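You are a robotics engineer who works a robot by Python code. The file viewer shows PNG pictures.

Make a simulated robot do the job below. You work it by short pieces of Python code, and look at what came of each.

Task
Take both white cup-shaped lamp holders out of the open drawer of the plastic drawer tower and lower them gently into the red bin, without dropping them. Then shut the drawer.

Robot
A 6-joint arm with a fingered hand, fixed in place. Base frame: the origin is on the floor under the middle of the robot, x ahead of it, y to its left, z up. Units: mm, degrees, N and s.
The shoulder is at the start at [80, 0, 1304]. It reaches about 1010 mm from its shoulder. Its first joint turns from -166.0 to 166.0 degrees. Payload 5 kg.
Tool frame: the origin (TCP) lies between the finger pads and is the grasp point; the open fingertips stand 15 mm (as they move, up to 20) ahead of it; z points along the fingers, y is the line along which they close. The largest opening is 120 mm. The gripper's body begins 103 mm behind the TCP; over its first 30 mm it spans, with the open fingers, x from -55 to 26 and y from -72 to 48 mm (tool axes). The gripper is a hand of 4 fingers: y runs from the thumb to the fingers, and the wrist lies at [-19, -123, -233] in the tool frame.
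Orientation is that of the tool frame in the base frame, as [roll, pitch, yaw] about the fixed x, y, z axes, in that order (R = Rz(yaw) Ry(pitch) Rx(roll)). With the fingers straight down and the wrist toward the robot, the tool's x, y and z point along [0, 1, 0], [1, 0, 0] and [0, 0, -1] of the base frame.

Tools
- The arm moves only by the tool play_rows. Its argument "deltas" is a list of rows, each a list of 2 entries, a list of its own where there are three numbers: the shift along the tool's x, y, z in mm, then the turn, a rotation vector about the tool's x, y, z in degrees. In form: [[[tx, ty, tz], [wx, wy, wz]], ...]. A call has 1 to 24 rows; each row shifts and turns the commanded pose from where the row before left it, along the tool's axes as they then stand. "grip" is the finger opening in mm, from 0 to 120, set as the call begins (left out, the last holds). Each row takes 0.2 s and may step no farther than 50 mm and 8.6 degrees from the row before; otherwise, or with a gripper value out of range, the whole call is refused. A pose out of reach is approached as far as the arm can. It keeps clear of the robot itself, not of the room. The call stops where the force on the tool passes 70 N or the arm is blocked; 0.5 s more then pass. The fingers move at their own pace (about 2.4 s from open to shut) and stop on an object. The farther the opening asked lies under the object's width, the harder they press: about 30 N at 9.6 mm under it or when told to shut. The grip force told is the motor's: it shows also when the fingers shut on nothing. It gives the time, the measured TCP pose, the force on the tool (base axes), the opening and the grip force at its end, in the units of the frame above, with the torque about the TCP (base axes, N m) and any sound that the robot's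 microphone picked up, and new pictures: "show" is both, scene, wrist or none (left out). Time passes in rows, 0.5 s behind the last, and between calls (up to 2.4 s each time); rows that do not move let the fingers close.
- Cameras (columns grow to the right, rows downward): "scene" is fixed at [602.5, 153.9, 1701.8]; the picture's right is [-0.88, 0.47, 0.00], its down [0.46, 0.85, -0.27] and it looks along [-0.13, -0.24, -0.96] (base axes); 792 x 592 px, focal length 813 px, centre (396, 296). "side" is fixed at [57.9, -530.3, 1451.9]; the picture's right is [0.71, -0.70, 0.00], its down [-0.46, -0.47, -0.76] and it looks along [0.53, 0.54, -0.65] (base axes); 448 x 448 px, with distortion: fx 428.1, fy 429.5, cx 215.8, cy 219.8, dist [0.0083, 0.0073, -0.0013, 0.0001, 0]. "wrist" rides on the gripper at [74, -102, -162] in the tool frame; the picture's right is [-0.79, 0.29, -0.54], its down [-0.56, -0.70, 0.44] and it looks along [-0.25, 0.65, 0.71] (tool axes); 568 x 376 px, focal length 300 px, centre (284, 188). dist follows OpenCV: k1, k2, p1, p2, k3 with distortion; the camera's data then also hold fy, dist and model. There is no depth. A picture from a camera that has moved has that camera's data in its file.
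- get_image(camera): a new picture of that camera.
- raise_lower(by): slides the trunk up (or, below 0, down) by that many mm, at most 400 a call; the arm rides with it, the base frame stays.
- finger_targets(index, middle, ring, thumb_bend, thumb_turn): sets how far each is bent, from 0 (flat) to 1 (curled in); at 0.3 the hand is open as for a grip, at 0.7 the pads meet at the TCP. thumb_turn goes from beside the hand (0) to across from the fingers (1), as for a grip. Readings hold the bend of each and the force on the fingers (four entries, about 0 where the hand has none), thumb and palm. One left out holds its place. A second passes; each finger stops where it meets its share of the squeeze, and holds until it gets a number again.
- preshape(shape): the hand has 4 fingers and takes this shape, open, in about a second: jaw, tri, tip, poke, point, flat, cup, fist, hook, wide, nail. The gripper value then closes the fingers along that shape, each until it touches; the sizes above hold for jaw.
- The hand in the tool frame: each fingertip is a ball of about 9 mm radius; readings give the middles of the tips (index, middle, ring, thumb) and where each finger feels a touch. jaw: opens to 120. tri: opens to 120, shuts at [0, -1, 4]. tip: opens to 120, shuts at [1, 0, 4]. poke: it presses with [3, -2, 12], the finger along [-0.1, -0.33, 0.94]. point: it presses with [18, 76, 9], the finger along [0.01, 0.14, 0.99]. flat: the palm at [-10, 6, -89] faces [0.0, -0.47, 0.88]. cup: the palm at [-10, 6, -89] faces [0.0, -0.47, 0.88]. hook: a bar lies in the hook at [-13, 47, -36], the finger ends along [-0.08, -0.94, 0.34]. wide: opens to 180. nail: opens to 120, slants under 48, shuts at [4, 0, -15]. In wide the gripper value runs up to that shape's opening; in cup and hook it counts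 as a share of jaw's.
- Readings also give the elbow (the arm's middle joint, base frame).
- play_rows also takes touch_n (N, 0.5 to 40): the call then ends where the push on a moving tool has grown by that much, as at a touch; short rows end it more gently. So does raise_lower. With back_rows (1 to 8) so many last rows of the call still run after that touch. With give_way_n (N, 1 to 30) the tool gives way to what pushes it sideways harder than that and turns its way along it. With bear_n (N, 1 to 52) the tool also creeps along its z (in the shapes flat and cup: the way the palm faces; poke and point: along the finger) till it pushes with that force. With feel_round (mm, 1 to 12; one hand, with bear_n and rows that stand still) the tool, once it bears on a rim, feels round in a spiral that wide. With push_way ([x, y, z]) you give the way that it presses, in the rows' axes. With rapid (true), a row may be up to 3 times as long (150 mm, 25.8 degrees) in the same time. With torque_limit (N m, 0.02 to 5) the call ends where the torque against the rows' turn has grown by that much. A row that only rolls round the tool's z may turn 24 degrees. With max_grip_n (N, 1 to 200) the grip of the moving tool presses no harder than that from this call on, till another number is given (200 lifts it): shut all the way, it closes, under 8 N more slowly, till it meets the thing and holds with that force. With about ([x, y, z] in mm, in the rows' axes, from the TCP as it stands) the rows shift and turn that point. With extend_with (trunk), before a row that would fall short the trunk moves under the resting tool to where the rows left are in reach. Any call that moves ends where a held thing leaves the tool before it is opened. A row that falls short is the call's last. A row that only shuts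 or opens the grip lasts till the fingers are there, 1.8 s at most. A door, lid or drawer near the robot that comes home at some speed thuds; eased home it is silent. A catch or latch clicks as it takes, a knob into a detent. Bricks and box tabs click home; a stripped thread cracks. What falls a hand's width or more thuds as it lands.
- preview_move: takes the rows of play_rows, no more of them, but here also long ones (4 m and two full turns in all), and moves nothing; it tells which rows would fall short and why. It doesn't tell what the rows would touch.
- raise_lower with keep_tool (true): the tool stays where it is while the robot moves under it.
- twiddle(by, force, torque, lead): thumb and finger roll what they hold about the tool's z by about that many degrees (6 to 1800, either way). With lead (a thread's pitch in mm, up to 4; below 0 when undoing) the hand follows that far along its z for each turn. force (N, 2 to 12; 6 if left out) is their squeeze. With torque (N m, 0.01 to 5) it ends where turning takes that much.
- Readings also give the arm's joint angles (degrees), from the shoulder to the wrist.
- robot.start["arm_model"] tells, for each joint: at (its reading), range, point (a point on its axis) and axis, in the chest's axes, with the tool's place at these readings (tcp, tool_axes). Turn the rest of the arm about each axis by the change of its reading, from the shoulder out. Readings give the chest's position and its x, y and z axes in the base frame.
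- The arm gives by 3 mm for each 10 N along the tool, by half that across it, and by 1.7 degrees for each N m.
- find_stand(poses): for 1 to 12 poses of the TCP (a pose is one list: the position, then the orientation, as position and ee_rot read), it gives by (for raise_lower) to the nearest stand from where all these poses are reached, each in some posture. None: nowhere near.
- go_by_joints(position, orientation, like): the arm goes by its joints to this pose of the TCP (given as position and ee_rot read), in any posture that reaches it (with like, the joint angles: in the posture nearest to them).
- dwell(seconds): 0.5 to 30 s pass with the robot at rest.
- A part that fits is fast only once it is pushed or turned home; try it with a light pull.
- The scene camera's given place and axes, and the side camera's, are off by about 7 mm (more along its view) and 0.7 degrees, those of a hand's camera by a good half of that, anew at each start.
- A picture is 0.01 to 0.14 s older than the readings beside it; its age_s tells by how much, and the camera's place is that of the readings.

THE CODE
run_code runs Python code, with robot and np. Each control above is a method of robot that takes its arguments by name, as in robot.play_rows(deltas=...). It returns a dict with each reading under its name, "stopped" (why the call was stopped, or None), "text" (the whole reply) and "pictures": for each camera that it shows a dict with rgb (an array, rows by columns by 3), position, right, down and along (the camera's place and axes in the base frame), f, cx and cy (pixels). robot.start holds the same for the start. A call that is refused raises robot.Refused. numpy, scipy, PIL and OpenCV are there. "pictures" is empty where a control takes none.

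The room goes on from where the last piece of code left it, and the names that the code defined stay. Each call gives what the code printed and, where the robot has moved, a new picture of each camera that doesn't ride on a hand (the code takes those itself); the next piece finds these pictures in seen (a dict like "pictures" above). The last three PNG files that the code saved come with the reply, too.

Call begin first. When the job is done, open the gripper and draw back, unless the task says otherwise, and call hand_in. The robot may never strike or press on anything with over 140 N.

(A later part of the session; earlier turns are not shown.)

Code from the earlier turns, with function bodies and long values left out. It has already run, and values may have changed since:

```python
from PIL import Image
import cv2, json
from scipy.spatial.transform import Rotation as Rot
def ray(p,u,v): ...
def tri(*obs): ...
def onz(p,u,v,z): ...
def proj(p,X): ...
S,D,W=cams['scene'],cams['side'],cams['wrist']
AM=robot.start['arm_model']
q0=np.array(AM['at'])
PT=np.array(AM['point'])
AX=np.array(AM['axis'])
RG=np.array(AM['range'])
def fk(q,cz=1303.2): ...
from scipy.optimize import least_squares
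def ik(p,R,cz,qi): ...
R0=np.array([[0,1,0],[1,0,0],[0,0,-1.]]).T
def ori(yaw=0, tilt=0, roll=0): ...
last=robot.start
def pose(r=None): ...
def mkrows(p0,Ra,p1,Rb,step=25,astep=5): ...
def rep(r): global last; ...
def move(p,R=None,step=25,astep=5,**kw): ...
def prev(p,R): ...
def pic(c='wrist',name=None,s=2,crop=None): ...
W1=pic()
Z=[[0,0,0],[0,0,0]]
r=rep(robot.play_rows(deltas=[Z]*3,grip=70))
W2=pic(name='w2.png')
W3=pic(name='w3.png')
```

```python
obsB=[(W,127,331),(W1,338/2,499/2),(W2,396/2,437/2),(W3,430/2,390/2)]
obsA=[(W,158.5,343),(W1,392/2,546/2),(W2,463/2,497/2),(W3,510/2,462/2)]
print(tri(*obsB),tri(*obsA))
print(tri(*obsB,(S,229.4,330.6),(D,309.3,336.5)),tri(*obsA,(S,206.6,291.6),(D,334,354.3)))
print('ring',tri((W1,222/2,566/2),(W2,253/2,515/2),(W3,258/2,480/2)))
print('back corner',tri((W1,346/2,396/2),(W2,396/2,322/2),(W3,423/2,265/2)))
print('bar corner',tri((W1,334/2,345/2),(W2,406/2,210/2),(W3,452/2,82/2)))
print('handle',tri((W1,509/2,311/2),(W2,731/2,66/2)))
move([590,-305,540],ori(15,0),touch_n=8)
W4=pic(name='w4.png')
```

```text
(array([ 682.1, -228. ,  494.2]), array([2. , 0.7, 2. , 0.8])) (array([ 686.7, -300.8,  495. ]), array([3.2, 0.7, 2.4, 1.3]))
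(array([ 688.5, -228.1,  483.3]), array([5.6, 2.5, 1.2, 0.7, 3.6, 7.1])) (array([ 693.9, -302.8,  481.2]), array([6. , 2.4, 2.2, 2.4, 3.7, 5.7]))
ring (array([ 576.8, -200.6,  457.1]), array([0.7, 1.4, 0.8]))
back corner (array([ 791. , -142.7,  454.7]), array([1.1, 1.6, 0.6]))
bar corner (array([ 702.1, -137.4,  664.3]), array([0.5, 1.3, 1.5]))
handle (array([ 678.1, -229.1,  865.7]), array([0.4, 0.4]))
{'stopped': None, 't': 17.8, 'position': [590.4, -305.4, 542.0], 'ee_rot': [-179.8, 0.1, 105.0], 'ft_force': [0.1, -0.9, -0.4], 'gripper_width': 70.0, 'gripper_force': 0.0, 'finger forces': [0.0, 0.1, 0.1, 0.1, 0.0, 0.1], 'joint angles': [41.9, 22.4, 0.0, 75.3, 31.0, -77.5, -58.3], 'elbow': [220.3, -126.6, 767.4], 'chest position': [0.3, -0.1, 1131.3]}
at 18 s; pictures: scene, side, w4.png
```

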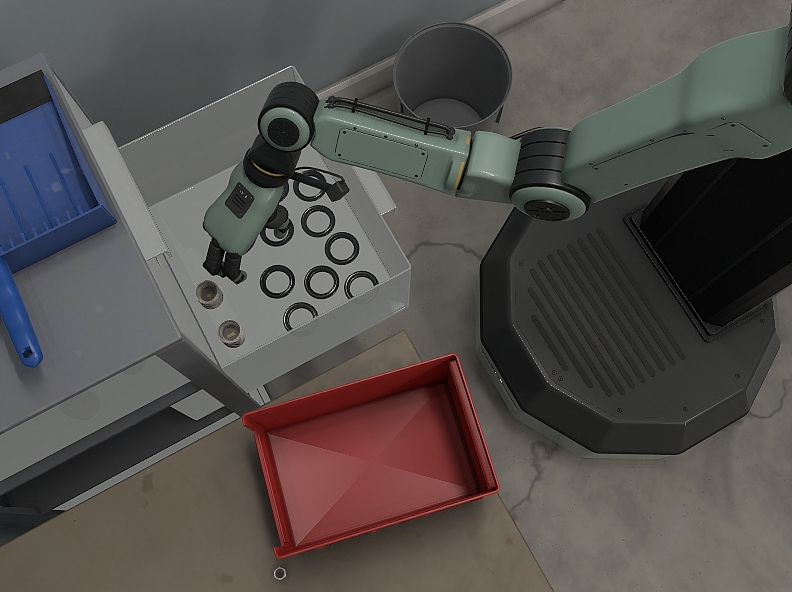

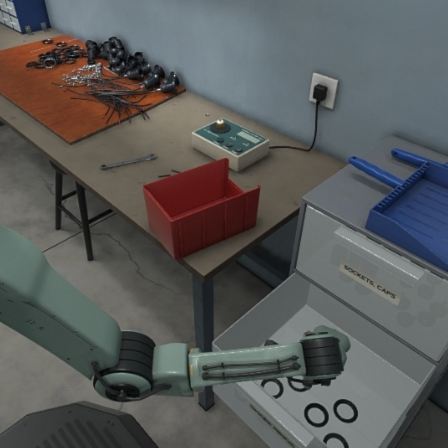

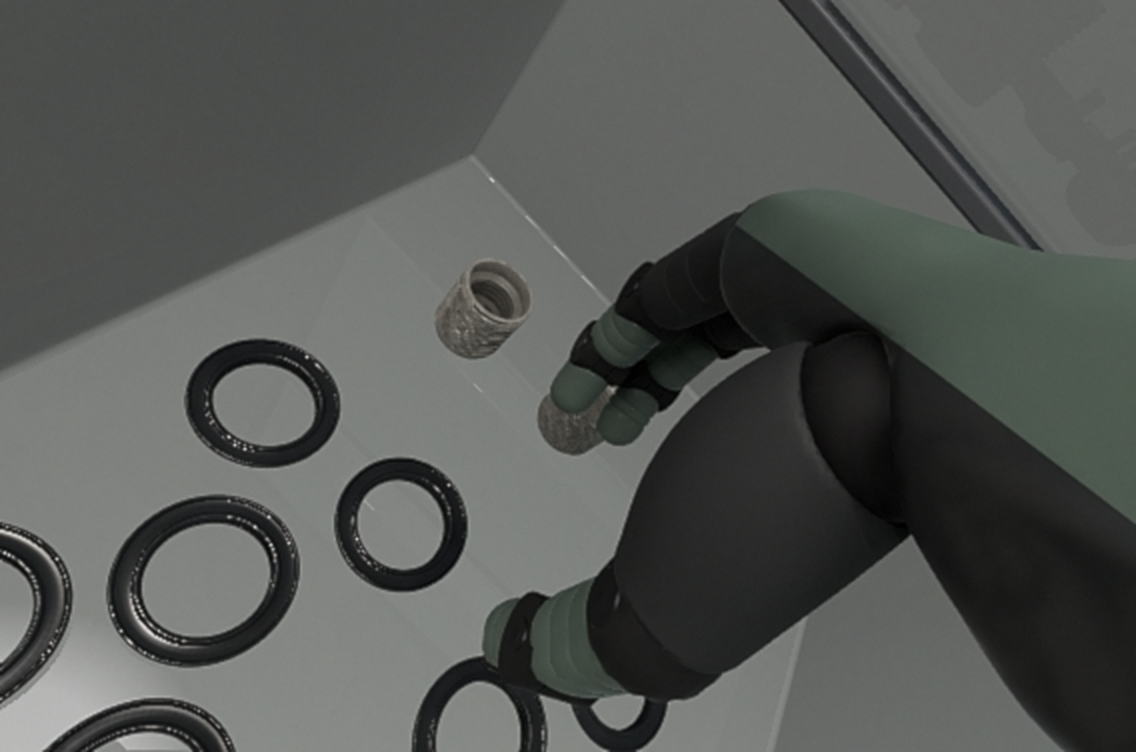

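```python
p,R=pose()
im=cv2.resize(W4['rgb'],None,fx=4,fy=4,interpolation=cv2.INTER_CUBIC)
for t in last['fingertips']:
    X=p+R@np.array(t);uv=proj(W4,X);z=(X-W4['position'])@W4['along'];print(uv,z)
    cv2.circle(im,tuple(int(x) for x in uv*4),int(4*9*300/z),(255,0,0),1)
Image.fromarray(im[440:1500,800:1600]).save('a.png')
obsB.append((W4,499/2,290/2))
print(tri(*obsB),tri(*obsB[2:]))
ring1=[(W1,222/2,566/2),(W2,253/2,515/2),(W3,258/2,480/2),(W4,262/2,402/2)]
print(tri(*ring1))
corner=[(W1,346/2,396/2),(W2,396/2,322/2),(W3,423/2,265/2),(W4,471/2,155/2)]
print(tri(*corner))
ring2=[(W1,284/2,617/2),(W2,331.5/2,581.5/2),(W3,354/2,562/2),(W4,400.5/2,524/2)]
print(tri(*ring2))
```

```text
[286.9 196.9] 231.3354022726496
[308.9 211.9] 235.99565657042973
[395.5 260.5] 157.10979810432818
[260.1 316.3] 174.27954814069923
(array([ 682.1, -228. ,  494.4]), array([2.1, 0.7, 2. , 0.8, 0.2])) (array([ 683.1, -228.8,  493.5]), array([1. , 0.5, 0.7]))
(array([ 576.7, -200.4,  456.9]), array([0.5, 1.7, 0.6, 0.7]))
(array([ 792.3, -141.9,  452.4]), array([0.9, 2. , 0.1, 1.1]))
(array([ 582.9, -275.6,  452.6]), array([0.9, 1.5, 0.4, 0.3]))
at 18 s; pictures: a.png
```

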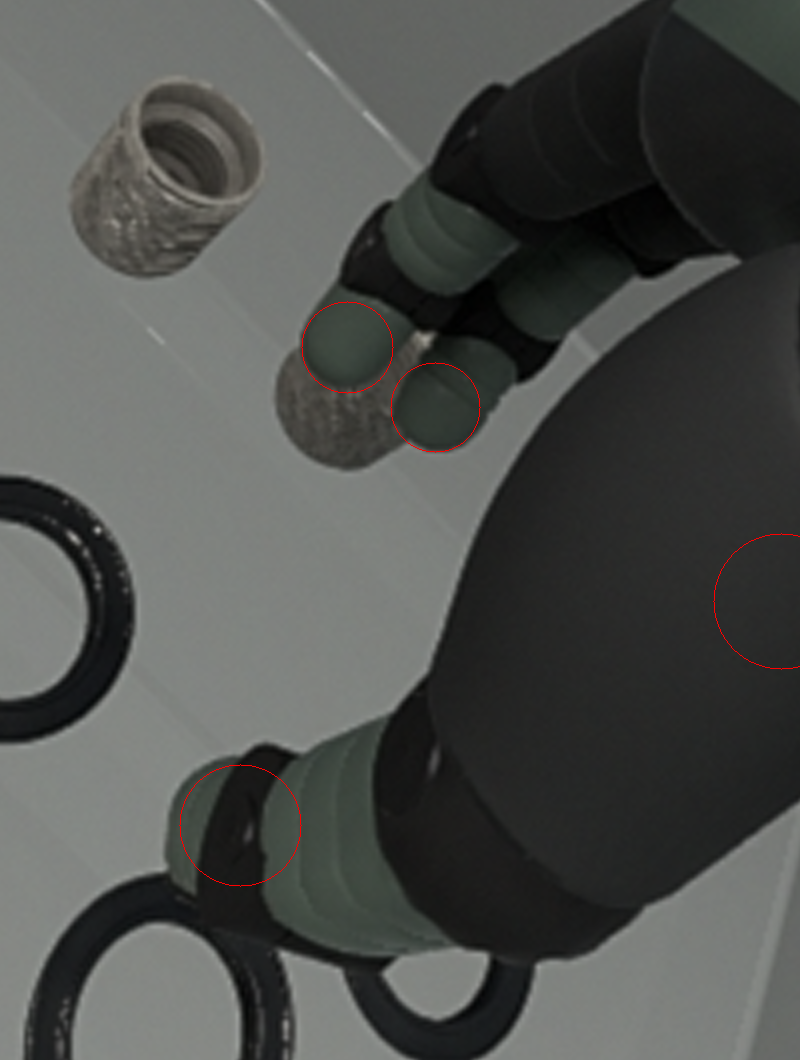

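```python
move([620,-305,515],ori(12,8),touch_n=6)
prev([686,-301,512],ori(12,8))
move([684,-301.5,512],ori(12,8),step=10,touch_n=4)
W5=pic(name='w5.png')
S5=pic('scene',name='s5.png',s=3,crop=(100,120,420,420))
```

```text
{'stopped': None, 't': 19.9, 'position': [619.2, -305.1, 514.3], 'ee_rot': [172.2, -0.3, 101.9], 'ft_force': [0.2, 0.0, -0.4], 'gripper_width': 70.0, 'gripper_force': 0.1, 'finger forces': [0.1, 0.1, 0.0, 0.1, 0.1, 0.0], 'joint angles': [42.2, 22.5, 0.0, 67.2, 39.0, -65.6, -62.8], 'elbow': [218.2, -127.9, 769.0], 'chest position': [0.4, -0.1, 1131.3]}
every row is in reach
fingertips at the last pose, as now bent (base frame): [[727.0, -280.0, 514.0], [731.0, -302.0, 515.0], [675.0, -336.0, 576.0], [643.0, -309.0, 502.0]]
{'stopped': None, 't': 23.0, 'position': [683.2, -300.0, 512.4], 'ee_rot': [171.9, -0.1, 101.9], 'ft_force': [0.9, -0.6, -0.7], 'gripper_width': 70.0, 'gripper_force': 0.1, 'finger forces': [0.1, 0.0, 0.1, 0.0, 0.0, 0.0], 'joint angles': [37.6, 30.8, 0.0, 53.1, 39.5, -57.8, -63.2], 'elbow': [269.7, -146.4, 801.4], 'chest position': [0.2, -0.1, 1131.3]}
at 23 s; pictures: scene, side, w5.png, s5.png
```

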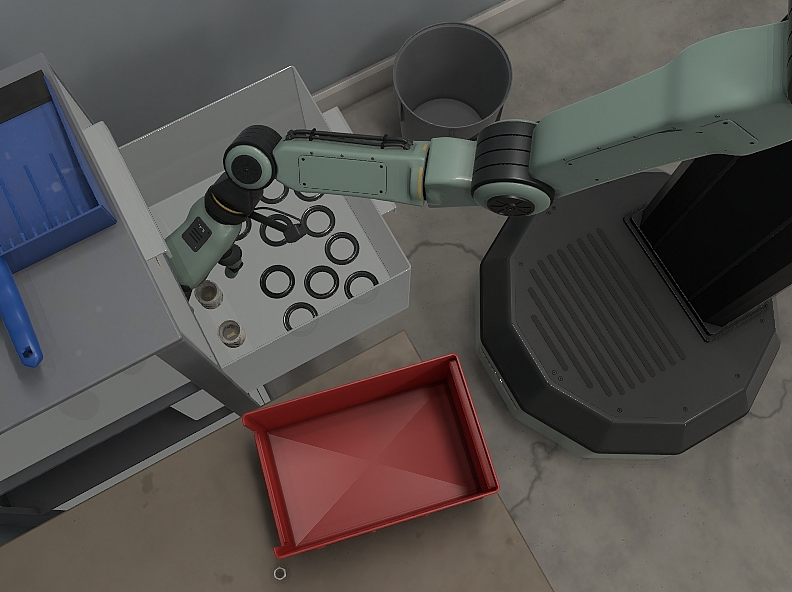

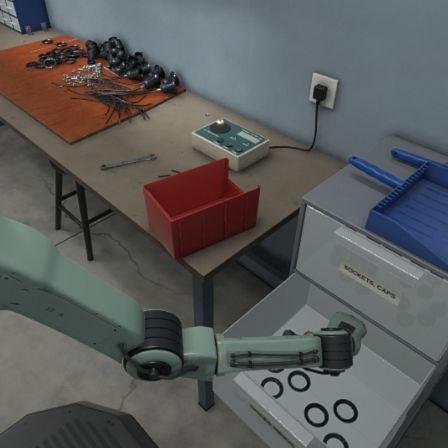

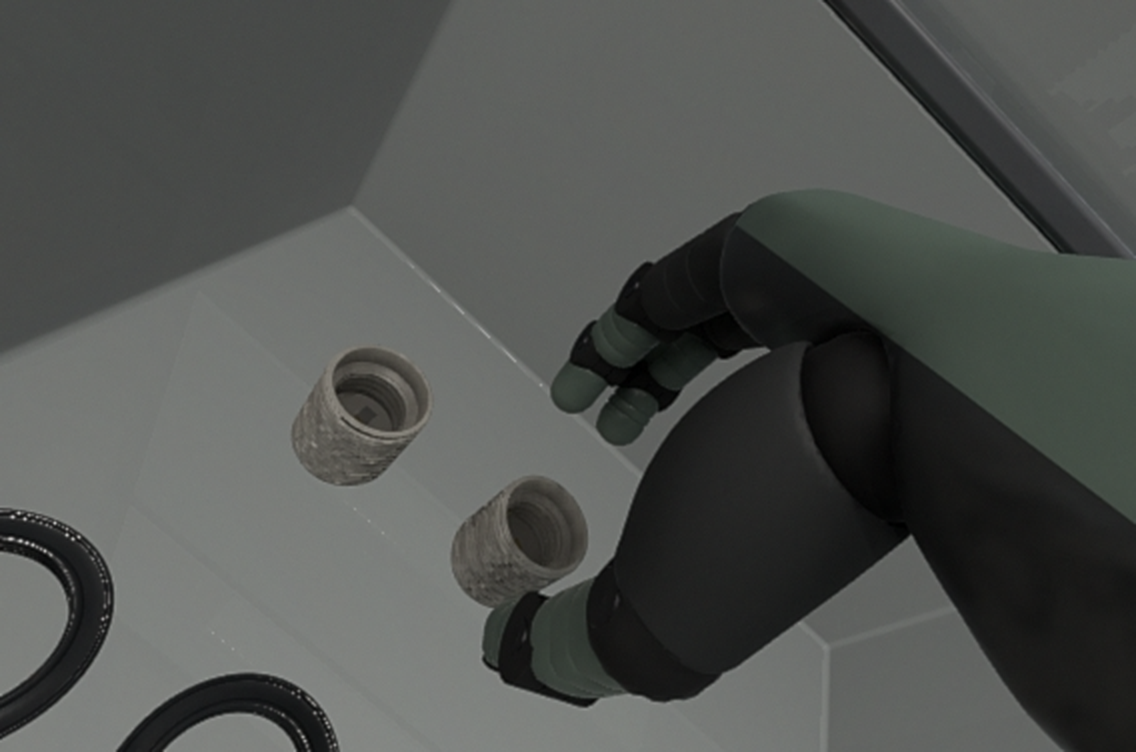

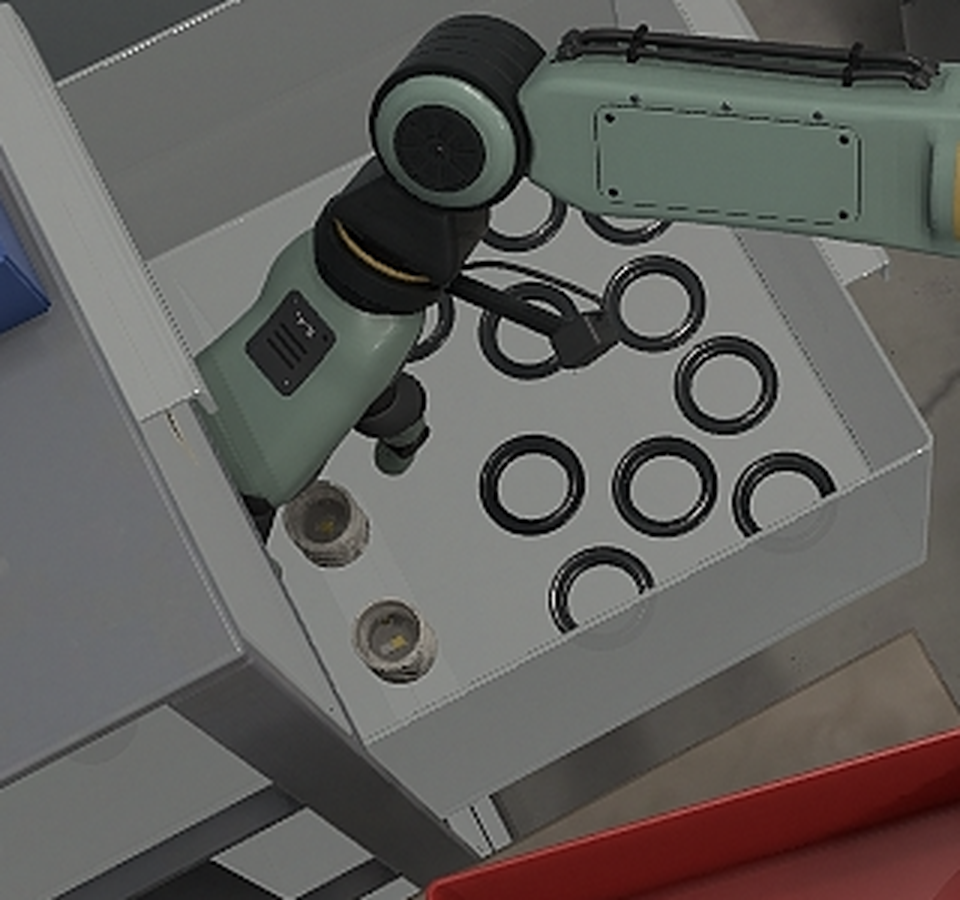

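```python
obsB.append((W5,379/2,392/2));obsA.append((W5,546/2,524/2))
print(tri(*obsB[2:]),tri(*obsA[2:]))
print(tri(*(corner[2:]+[(W5,352/2,206/2)])))
def drawcyl(P,c,r,h,im,s):
    for z in (c[2],c[2]-h):
        pts=np.array([proj(P,[c[0]+r*np.cos(a),c[1]+r*np.sin(a),z])*s for a in np.linspace(0,2*np.pi,40)]).astype(np.int32)
        cv2.polylines(im,[pts],True,(255,0,0),1)
A=tri(*obsA[2:])[0];B=tri(*obsB[2:])[0]
im=cv2.resize(W5['rgb'],None,fx=5,fy=5,interpolation=cv2.INTER_CUBIC)
for c in(A,B): drawcyl(W5,c,17.5,42,im,5)
Image.fromarray(im[750:1700,650:1650]).save('a.png')
```

```text
(array([ 683.2, -228.5,  492.7]), array([1.4, 0.2, 0.7, 1.5])) (array([ 691.4, -303.6,  488.2]), array([0.3, 0.6, 0.4]))
(array([ 791.1, -141.5,  453. ]), array([0.8, 0.3, 0.6]))
at 23 s; pictures: a.png
```

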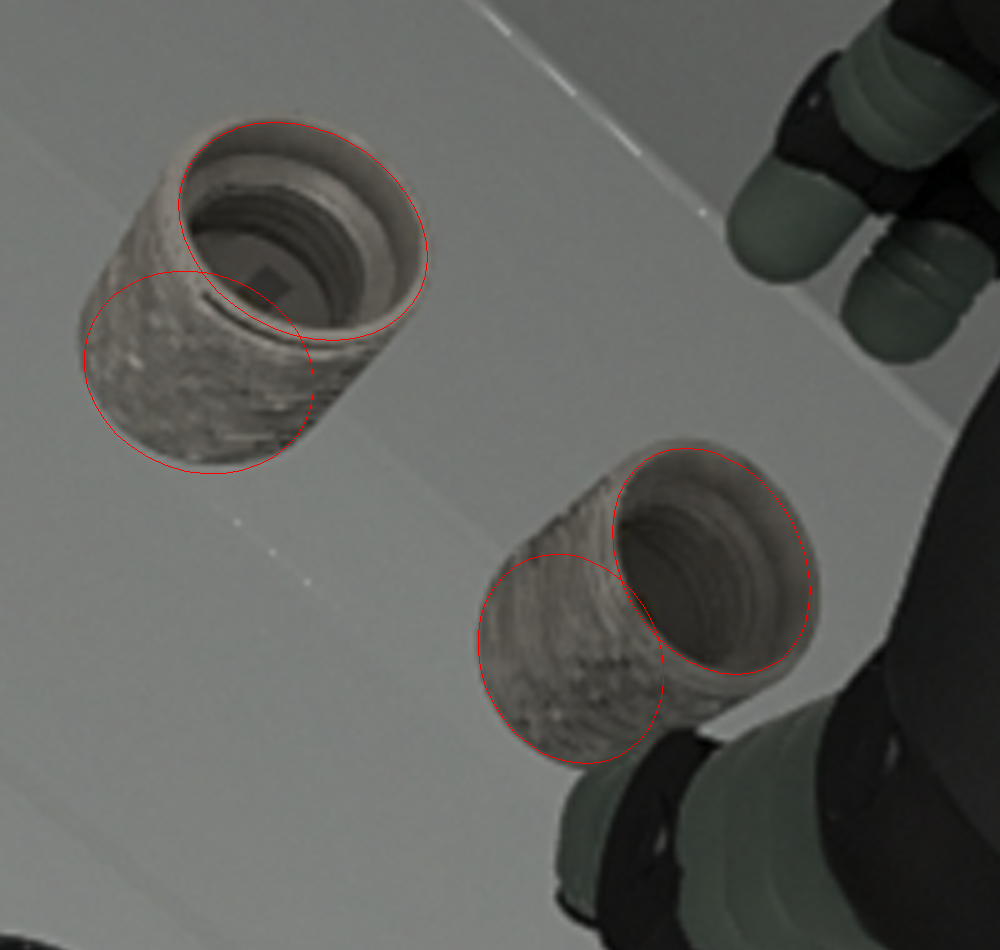

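```python
A=onz(W5,546/2,524/2,490);B=onz(W5,379/2,392/2,490);print(A,B)
move([A[0],A[1],503],ori(12,5),step=5,touch_n=3)
move([A[0],A[1],476],ori(12,1),step=5,touch_n=3)
W6=pic(name='w6.png')
print(onz(W6,284,188,490))
im=cv2.resize(W6['rgb'],None,fx=5,fy=5,interpolation=cv2.INTER_CUBIC)
for c in(A,B): drawcyl(W6,c,19,41,im,5)
Image.fromarray(im[750:1800,650:1750]).save('a.png')
```

```text
[ 689.5 -303.3  490. ] [ 683.8 -227.4  490. ]
{'stopped': None, 't': 24.1, 'position': [690.8, -303.3, 503.4], 'ee_rot': [174.7, 0.1, 102.4], 'ft_force': [-0.2, 0.2, 0.1], 'gripper_width': 70.0, 'gripper_force': 0.1, 'finger forces': [0.0, 0.0, 0.0, 0.0, 0.0, 0.0], 'joint angles': [36.6, 34.3, 0.0, 46.8, 37.4, -56.5, -63.4], 'elbow': [290.2, -156.7, 818.2], 'chest position': [0.3, -0.1, 1131.3]}
{'stopped': None, 't': 25.7, 'position': [688.9, -304.2, 474.6], 'ee_rot': [179.3, -0.1, 101.9], 'ft_force': [-0.2, -0.3, 0.4], 'gripper_width': 70.0, 'gripper_force': 0.1, 'finger forces': [0.1, 0.0, 0.0, 0.0, 0.1, 0.0], 'joint angles': [35.5, 38.6, 0.0, 35.7, 34.9, -52.2, -63.8], 'elbow': [312.6, -163.0, 836.8], 'chest position': [0.3, 0.0, 1131.3]}
[ 716.6 -275.   490. ]
at 26 s; pictures: scene, side, w6.png, a.png
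```

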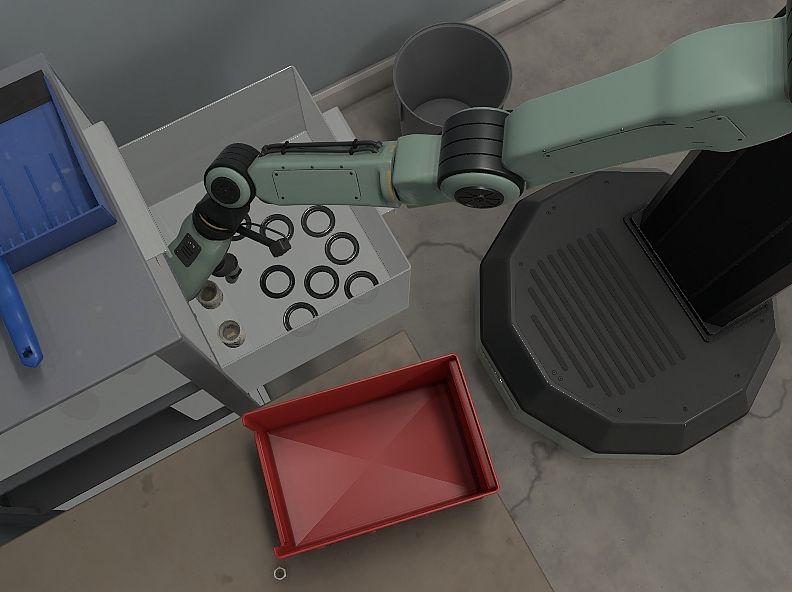

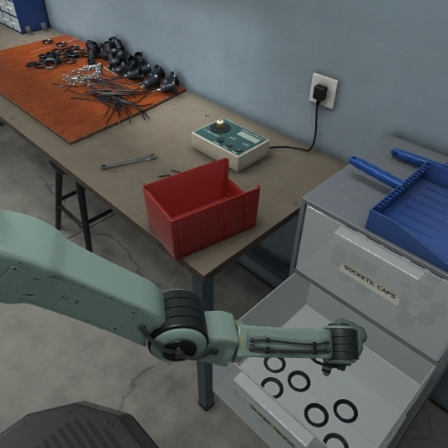

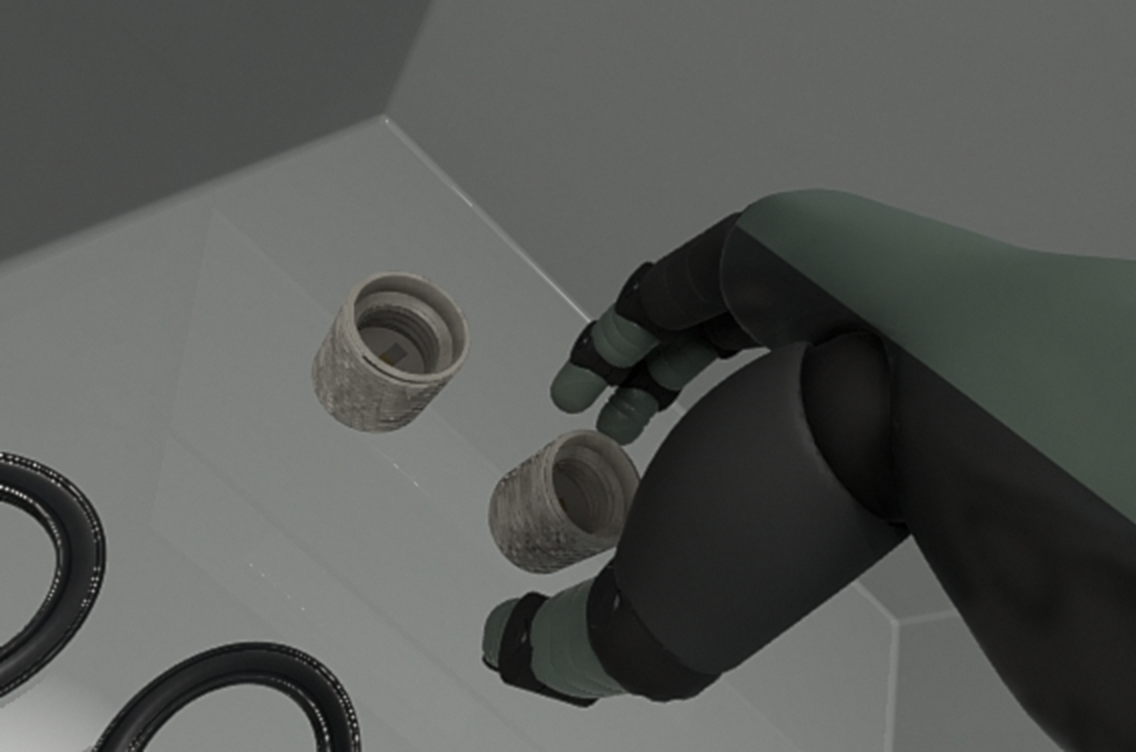

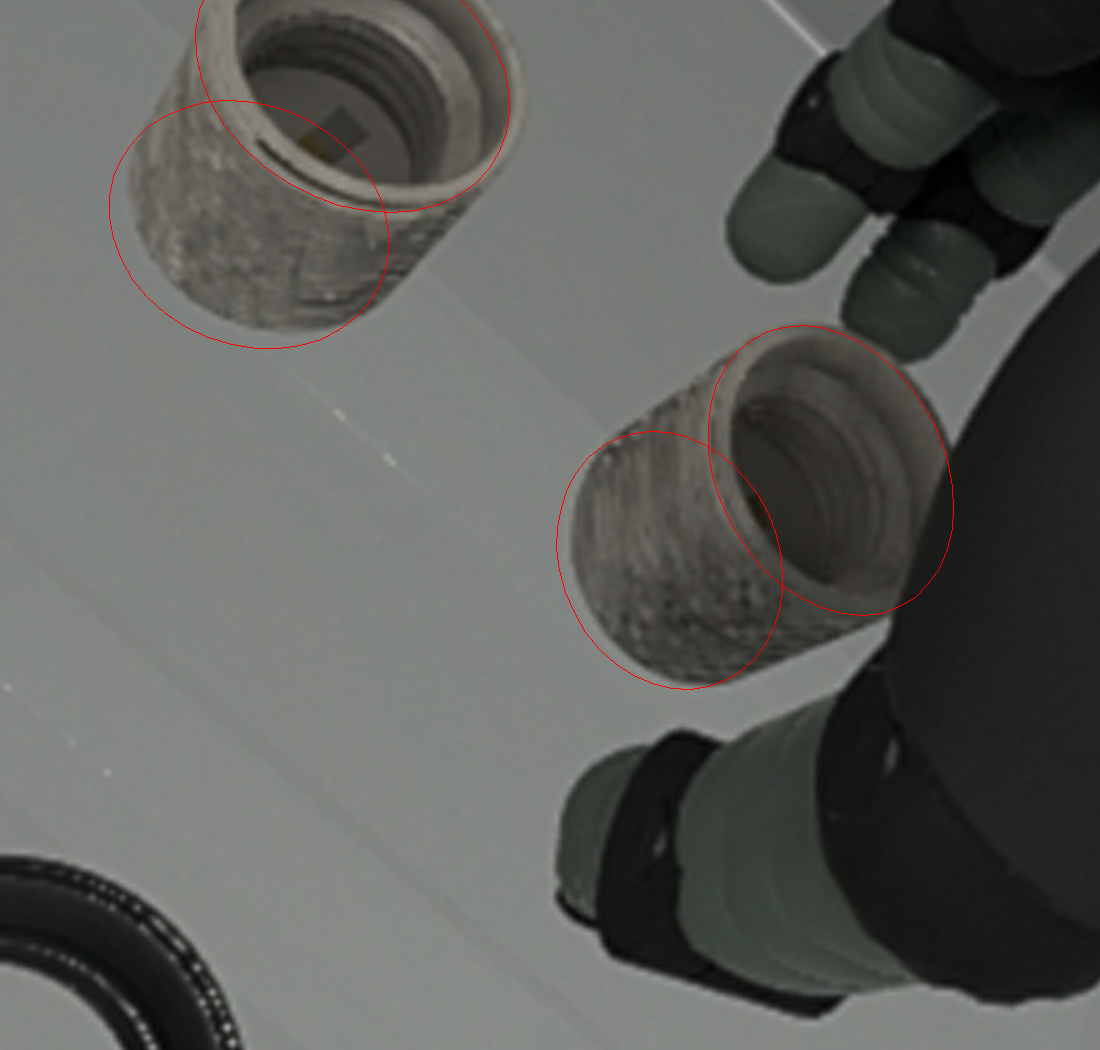

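```python
r=rep(robot.play_rows(deltas=[Z]*3,grip=48))
r=rep(robot.play_rows(deltas=[Z]*8,grip=0,max_grip_n=12));print(r['text'])
W7=pic(name='w7.png')
```

```text
{'stopped': None, 't': 27.2, 'position': [689.0, -304.4, 474.8], 'ee_rot': [179.3, 0.0, 101.9], 'ft_force': [0.3, -0.2, -0.2], 'gripper_width': 48.5, 'gripper_force': 0.1, 'finger forces': [0.0, 0.0, 0.0, 0.0, 0.1, 0.1], 'joint angles': [35.5, 38.6, 0.0, 35.7, 34.9, -52.2, -63.8], 'elbow': [310.6, -166.7, 835.5], 'chest position': [0.3, 0.0, 1131.3]}
{'stopped': None, 't': 29.9, 'position': [689.0, -304.4, 474.7], 'ee_rot': [179.3, 0.0, 101.9], 'ft_force': [0.5, 0.1, -0.1], 'gripper_width': 31.8, 'gripper_force': 11.7, 'finger forces': [5.0, 5.1, 0.0, 0.0, 9.8, 0.0], 'joint angles': [35.5, 38.6, 0.0, 35.7, 34.9, -52.2, -63.8], 'elbow': [310.6, -166.7, 835.5], 'chest position': [0.3, -0.1, 1131.3]}
   >> touch: [[9.2, 17.9, 4.1], [-8.6, 17.9, 4.3], -, [-0.4, -18.1, 3.4]]
t: 29.9
position: [689.0, -304.4, 474.7]
ee_rot: [179.3, 0.0, 101.9]
ft_force: [0.5, 0.1, -0.1]
mean force: [-0.08, 0.04, 0.26]
wrist_torque: [-0.03, -0.02, 0.02]
gripper_width: 31.8
gripper_force: 11.7
shape: tri
bend: [0.6, 0.6, 1.0, 0.6, 1.0]
finger forces: [5.0, 5.1, 0.0, 0.0, 9.8, 0.0]
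fingertips: [[11.0, 23.2, 4.1], [-10.8, 23.7, 3.8], [-33.2, -5.9, -78.7], [-0.2, -24.5, 2.6]]
touch: [[9.2, 17.9, 4.1], [-8.6, 17.9, 4.3], -, [-0.4, -18.1, 3.4]]
joint angles: [35.5, 38.6, 0.0, 35.7, 34.9, -52.2, -63.8]
elbow: [310.6, -166.7, 835.5]
joints allow a turn about the tool's z of: [100.0, -10.0]
trunk travel left (down, up): [-408.0, 432.0]
chest position: [0.3, -0.1, 1131.3]
chest axes: [[1.0, 0.0, -0.0001], [0.0, 1.0, 0.0001], [0.0001, -0.0001, 1.0]]
at 30 s; pictures: scene, side, w7.png
```

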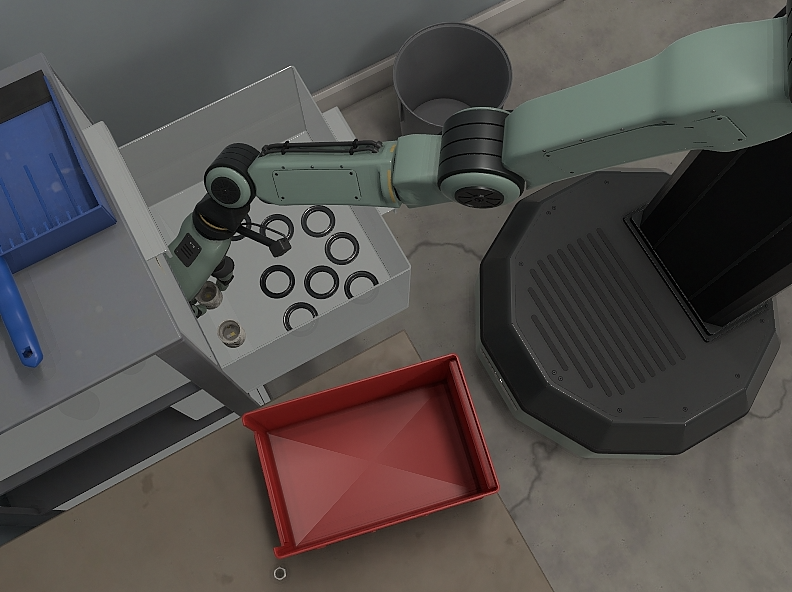

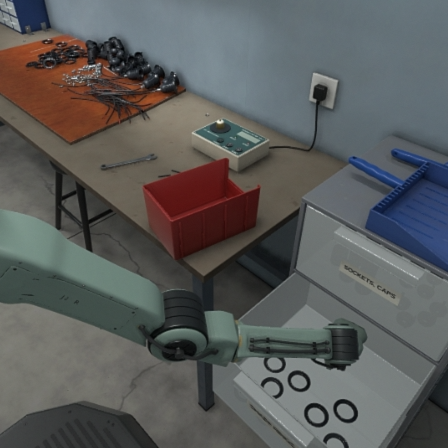

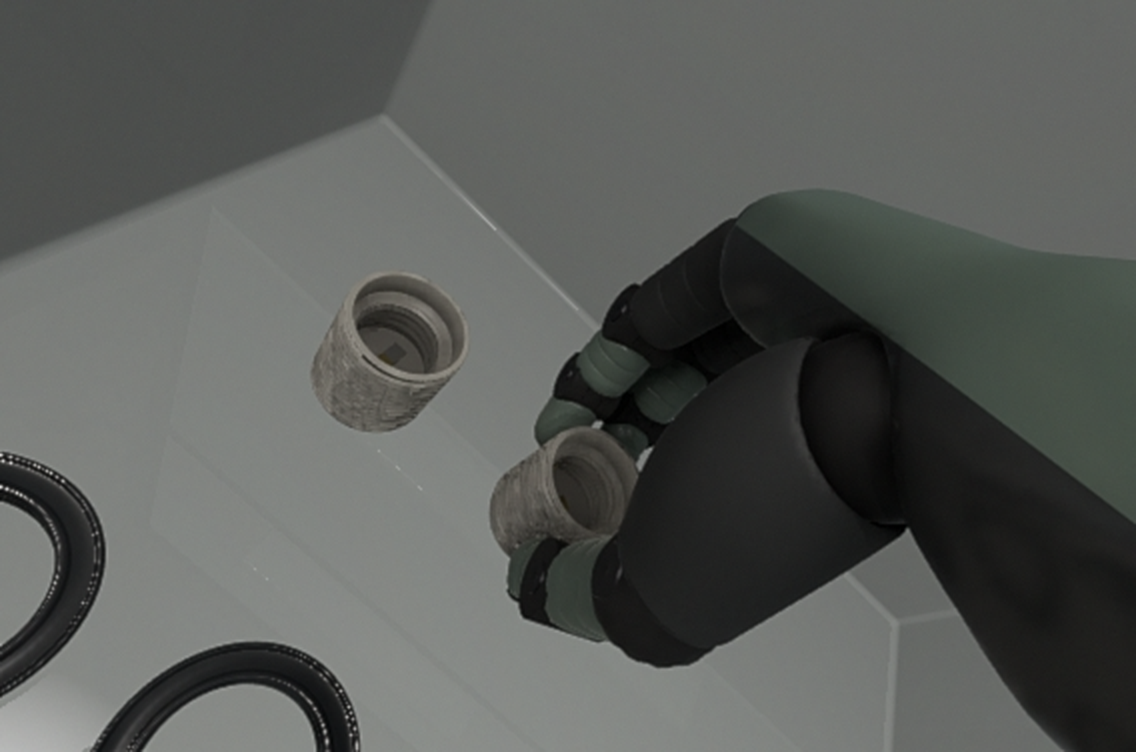

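```python
r=move([686,-304,495],ori(12,1),step=6)
r=move([590,-305,530],ori(12,1),step=12)
print(r['fingertips'])
W8=pic(name='w8.png')
```

```text
{'stopped': None, 't': 31.1, 'position': [686.3, -303.7, 496.9], 'ee_rot': [179.1, 0.1, 101.9], 'ft_force': [-0.7, 0.0, 0.1], 'gripper_width': 31.8, 'gripper_force': 12.1, 'finger forces': [5.1, 5.3, 0.0, 0.1, 10.2, 0.0], 'joint angles': [35.7, 35.7, 0.0, 44.7, 32.5, -57.3, -59.8], 'elbow': [296.5, -156.1, 822.0], 'chest position': [0.2, 0.0, 1131.3]}
   >> touch: [[8.9, 17.7, 4.5], [-8.1, 17.3, 4.3], -, [-0.5, -18.0, 3.6]]
{'stopped': None, 't': 33.3, 'position': [589.1, -303.4, 528.2], 'ee_rot': [178.9, 0.1, 101.9], 'ft_force': [0.7, 0.3, -0.1], 'gripper_width': 31.8, 'gripper_force': 11.8, 'finger forces': [5.2, 5.3, 0.0, 0.0, 10.0, 0.0], 'joint angles': [41.9, 20.6, 0.0, 75.3, 31.2, -73.5, -56.9], 'elbow': [213.6, -117.8, 763.0], 'chest position': [0.3, 0.0, 1131.3]}
   >> touch: [[9.6, 18.5, 4.0], [-7.9, 18.4, 4.3], -, [0.2, -17.9, 3.1]]
[[11.0, 23.2, 4.1], [-10.8, 23.7, 3.8], [-33.2, -5.9, -78.7], [-0.2, -24.5, 2.6]]
at 33 s; pictures: scene, side, w8.png
```

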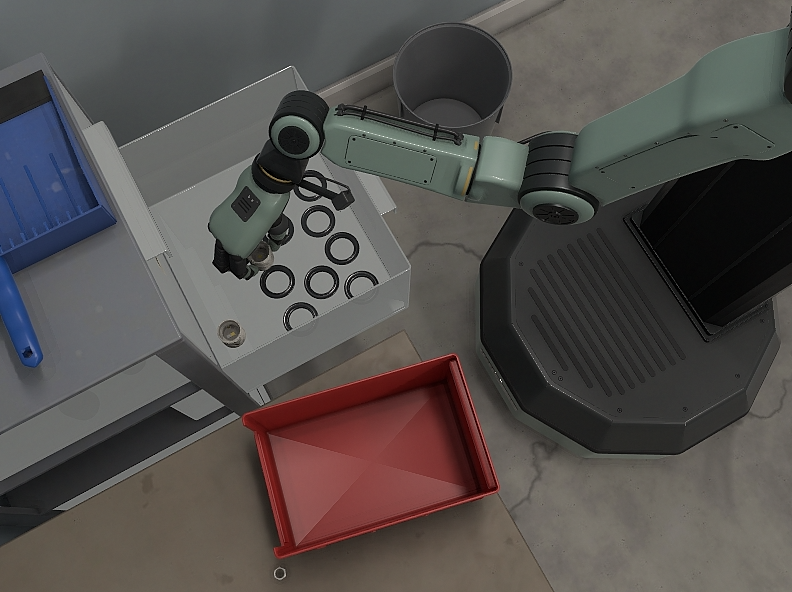

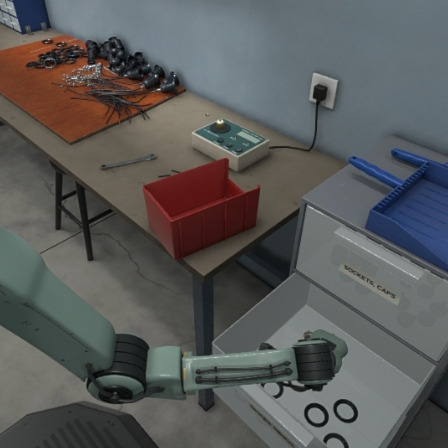

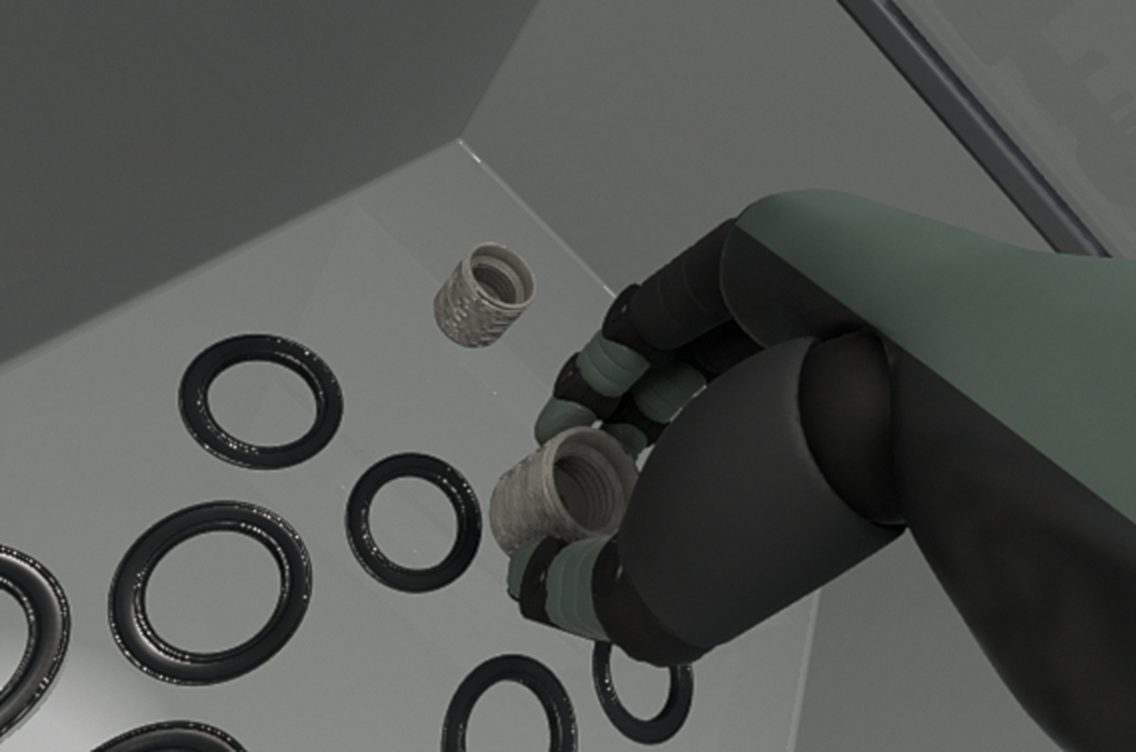

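```python
r=move([570,-300,700],ori(12,1),step=20)
r=rep(robot.raise_lower(by=250))
prev([575,-100,950],ori(0,1))
print('bin rim',tri((S,456,355),(D,170.5,221)),tri((S,243,415),(D,260,186)),tri((S,499,491),(D,143.5,186)),tri((S,277,558),(D,228,158)))
W9=pic(name='w9.png')
D9=pic('side',name='d9.png',s=6,crop=(130,140,280,280))
```

```text
{'stopped': None, 't': 35.5, 'position': [570.4, -300.3, 701.6], 'ee_rot': [179.1, 0.2, 101.9], 'ft_force': [-0.3, -0.6, -0.4], 'gripper_width': 30.6, 'gripper_force': 11.6, 'finger forces': [6.0, 5.3, 0.0, 0.1, 10.8, 0.0], 'joint angles': [43.0, 24.3, 0.0, 99.6, 30.5, -98.2, -43.4], 'elbow': [226.8, -138.2, 774.3], 'chest position': [0.3, -0.1, 1131.2]}
   >> touch: [[9.1, 18.0, 3.4], [-6.9, 18.4, 3.6], -, [0.7, -17.9, 3.7]]
{'stopped': None, 't': 39.0, 'position': [571.5, -301.5, 950.3], 'ee_rot': [179.1, 0.2, 101.9], 'ft_force': [0.6, -1.3, -1.1], 'gripper_width': 30.6, 'gripper_force': 12.6, 'finger forces': [4.7, 5.2, 0.0, 0.1, 10.4, 0.0], 'joint angles': [43.0, 24.3, 0.0, 99.6, 30.5, -98.3, -43.4], 'elbow': [230.8, -137.2, 1025.8], 'chest position': [0.6, 0.9, 1378.1]}
   >> touch: [[9.5, 17.8, 5.2], [-7.8, 19.7, 3.7], -, [-0.5, -18.2, 2.1]]
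every row is in reach
fingertips at the last pose, as now bent (base frame): [[598.0, -87.0, 947.0], [598.0, -110.0, 948.0], [567.0, -132.0, 1030.0], [549.0, -99.0, 948.0]]
bin rim (array([466.3,  28.1, 861.8]), array([2.9, 2.9])) (array([691.8, -22.5, 863. ]), array([4.8, 4.8])) (array([498.8, 168.5, 863.1]), array([5.2, 5.2])) (array([725.2, 118.3, 860.1]), array([7.8, 7.8]))
at 39 s; pictures: scene, side, w9.png, d9.png
```

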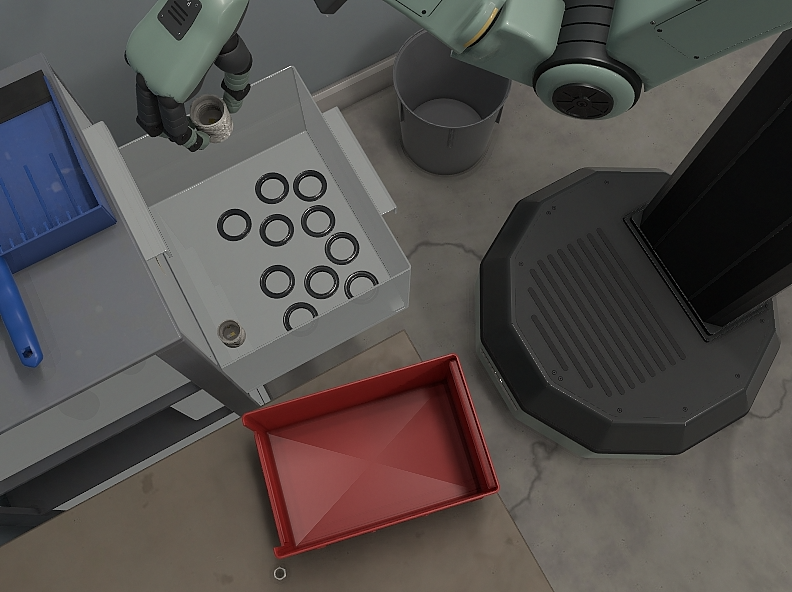

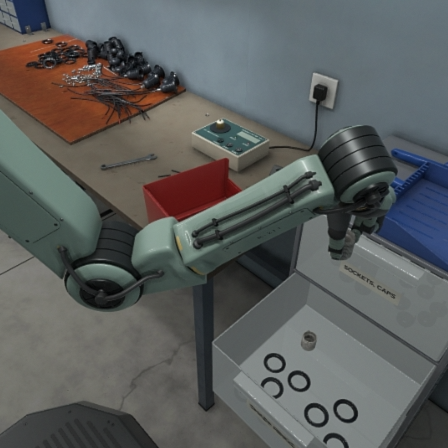

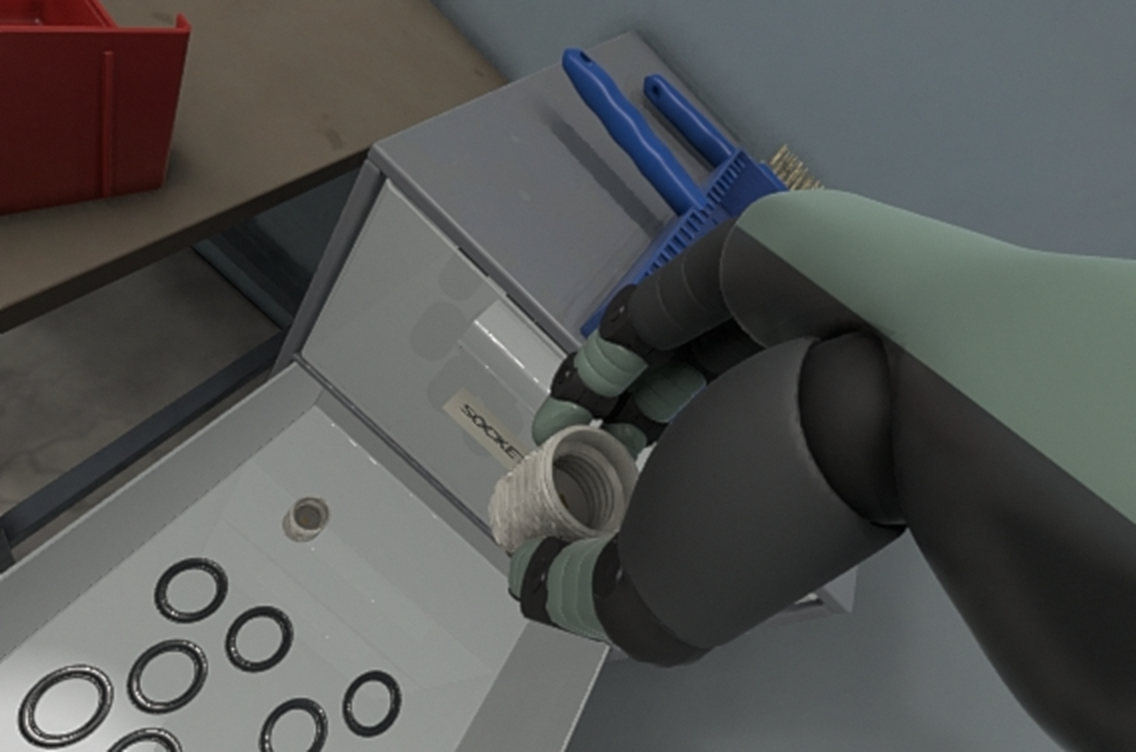

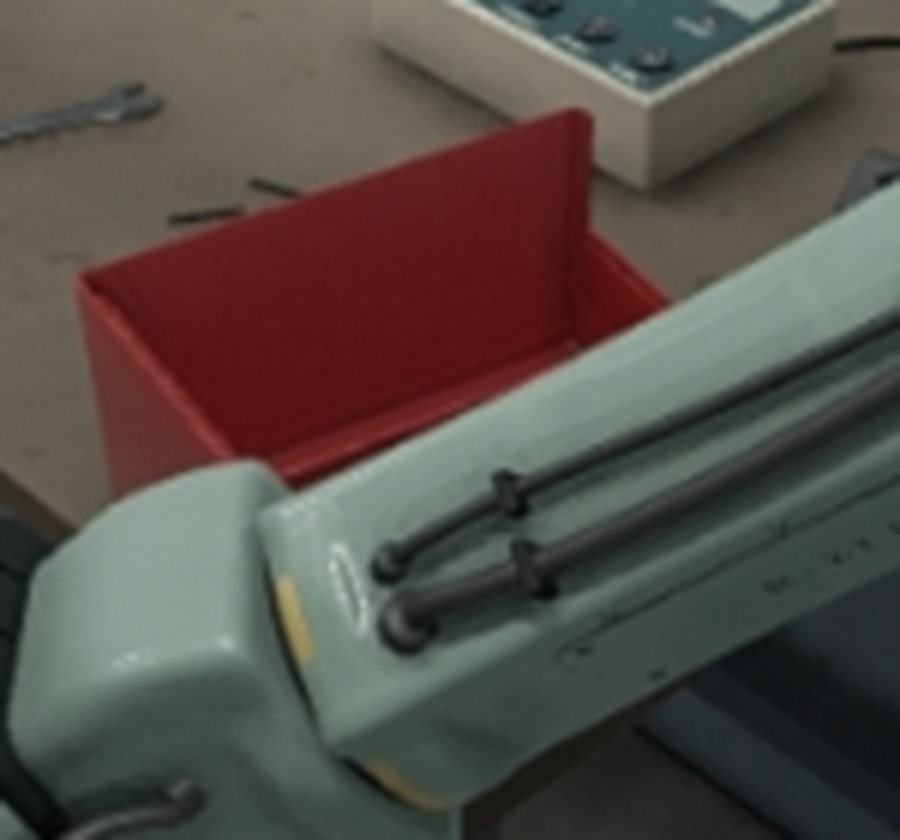

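```python
r=move([590,-80,955],ori(0,1),step=22)
W10=pic(name='w10.png')
prev([615,80,950],ori(-12,1))
r=move([615,80,950],ori(-12,1),step=20)
W11=pic(name='w11.png')
```

```text
{'stopped': None, 't': 41.7, 'position': [589.9, -76.3, 957.5], 'ee_rot': [178.7, -0.4, 90.3], 'ft_force': [0.3, 0.0, -0.6], 'gripper_width': 31.2, 'gripper_force': 12.2, 'finger forces': [5.4, 4.8, 0.1, 0.1, 10.4, 0.0], 'joint angles': [14.6, 11.2, 0.0, 121.2, 9.5, -95.2, -10.8], 'elbow': [191.8, -30.6, 988.1], 'chest position': [0.5, 1.2, 1378.0]}
   >> touch: [[8.9, 18.5, 5.4], [-7.1, 18.4, 3.8], -, [0.4, -17.5, 3.0]]
every row is in reach
fingertips at the last pose, as now bent (base frame): [[640.0, 83.0, 945.0], [635.0, 61.0, 946.0], [601.0, 47.0, 1027.0], [590.0, 84.0, 946.0]]
{'stopped': None, 't': 43.8, 'position': [614.8, 77.3, 950.4], 'ee_rot': [179.1, 0.2, 77.9], 'ft_force': [0.2, 0.2, -0.2], 'gripper_width': 30.9, 'gripper_force': 12.3, 'finger forces': [5.3, 5.2, 0.0, 0.1, 10.2, 0.0], 'joint angles': [-11.9, 13.2, 0.0, 117.0, -14.6, -94.5, 18.0], 'elbow': [208.6, 25.4, 990.0], 'chest position': [0.5, 1.3, 1378.0]}
   >> touch: [[8.4, 18.1, 4.9], [-9.2, 18.1, 3.9], -, [0.7, -17.9, 2.4]]
at 44 s; pictures: scene, side, w10.png, w11.png
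```

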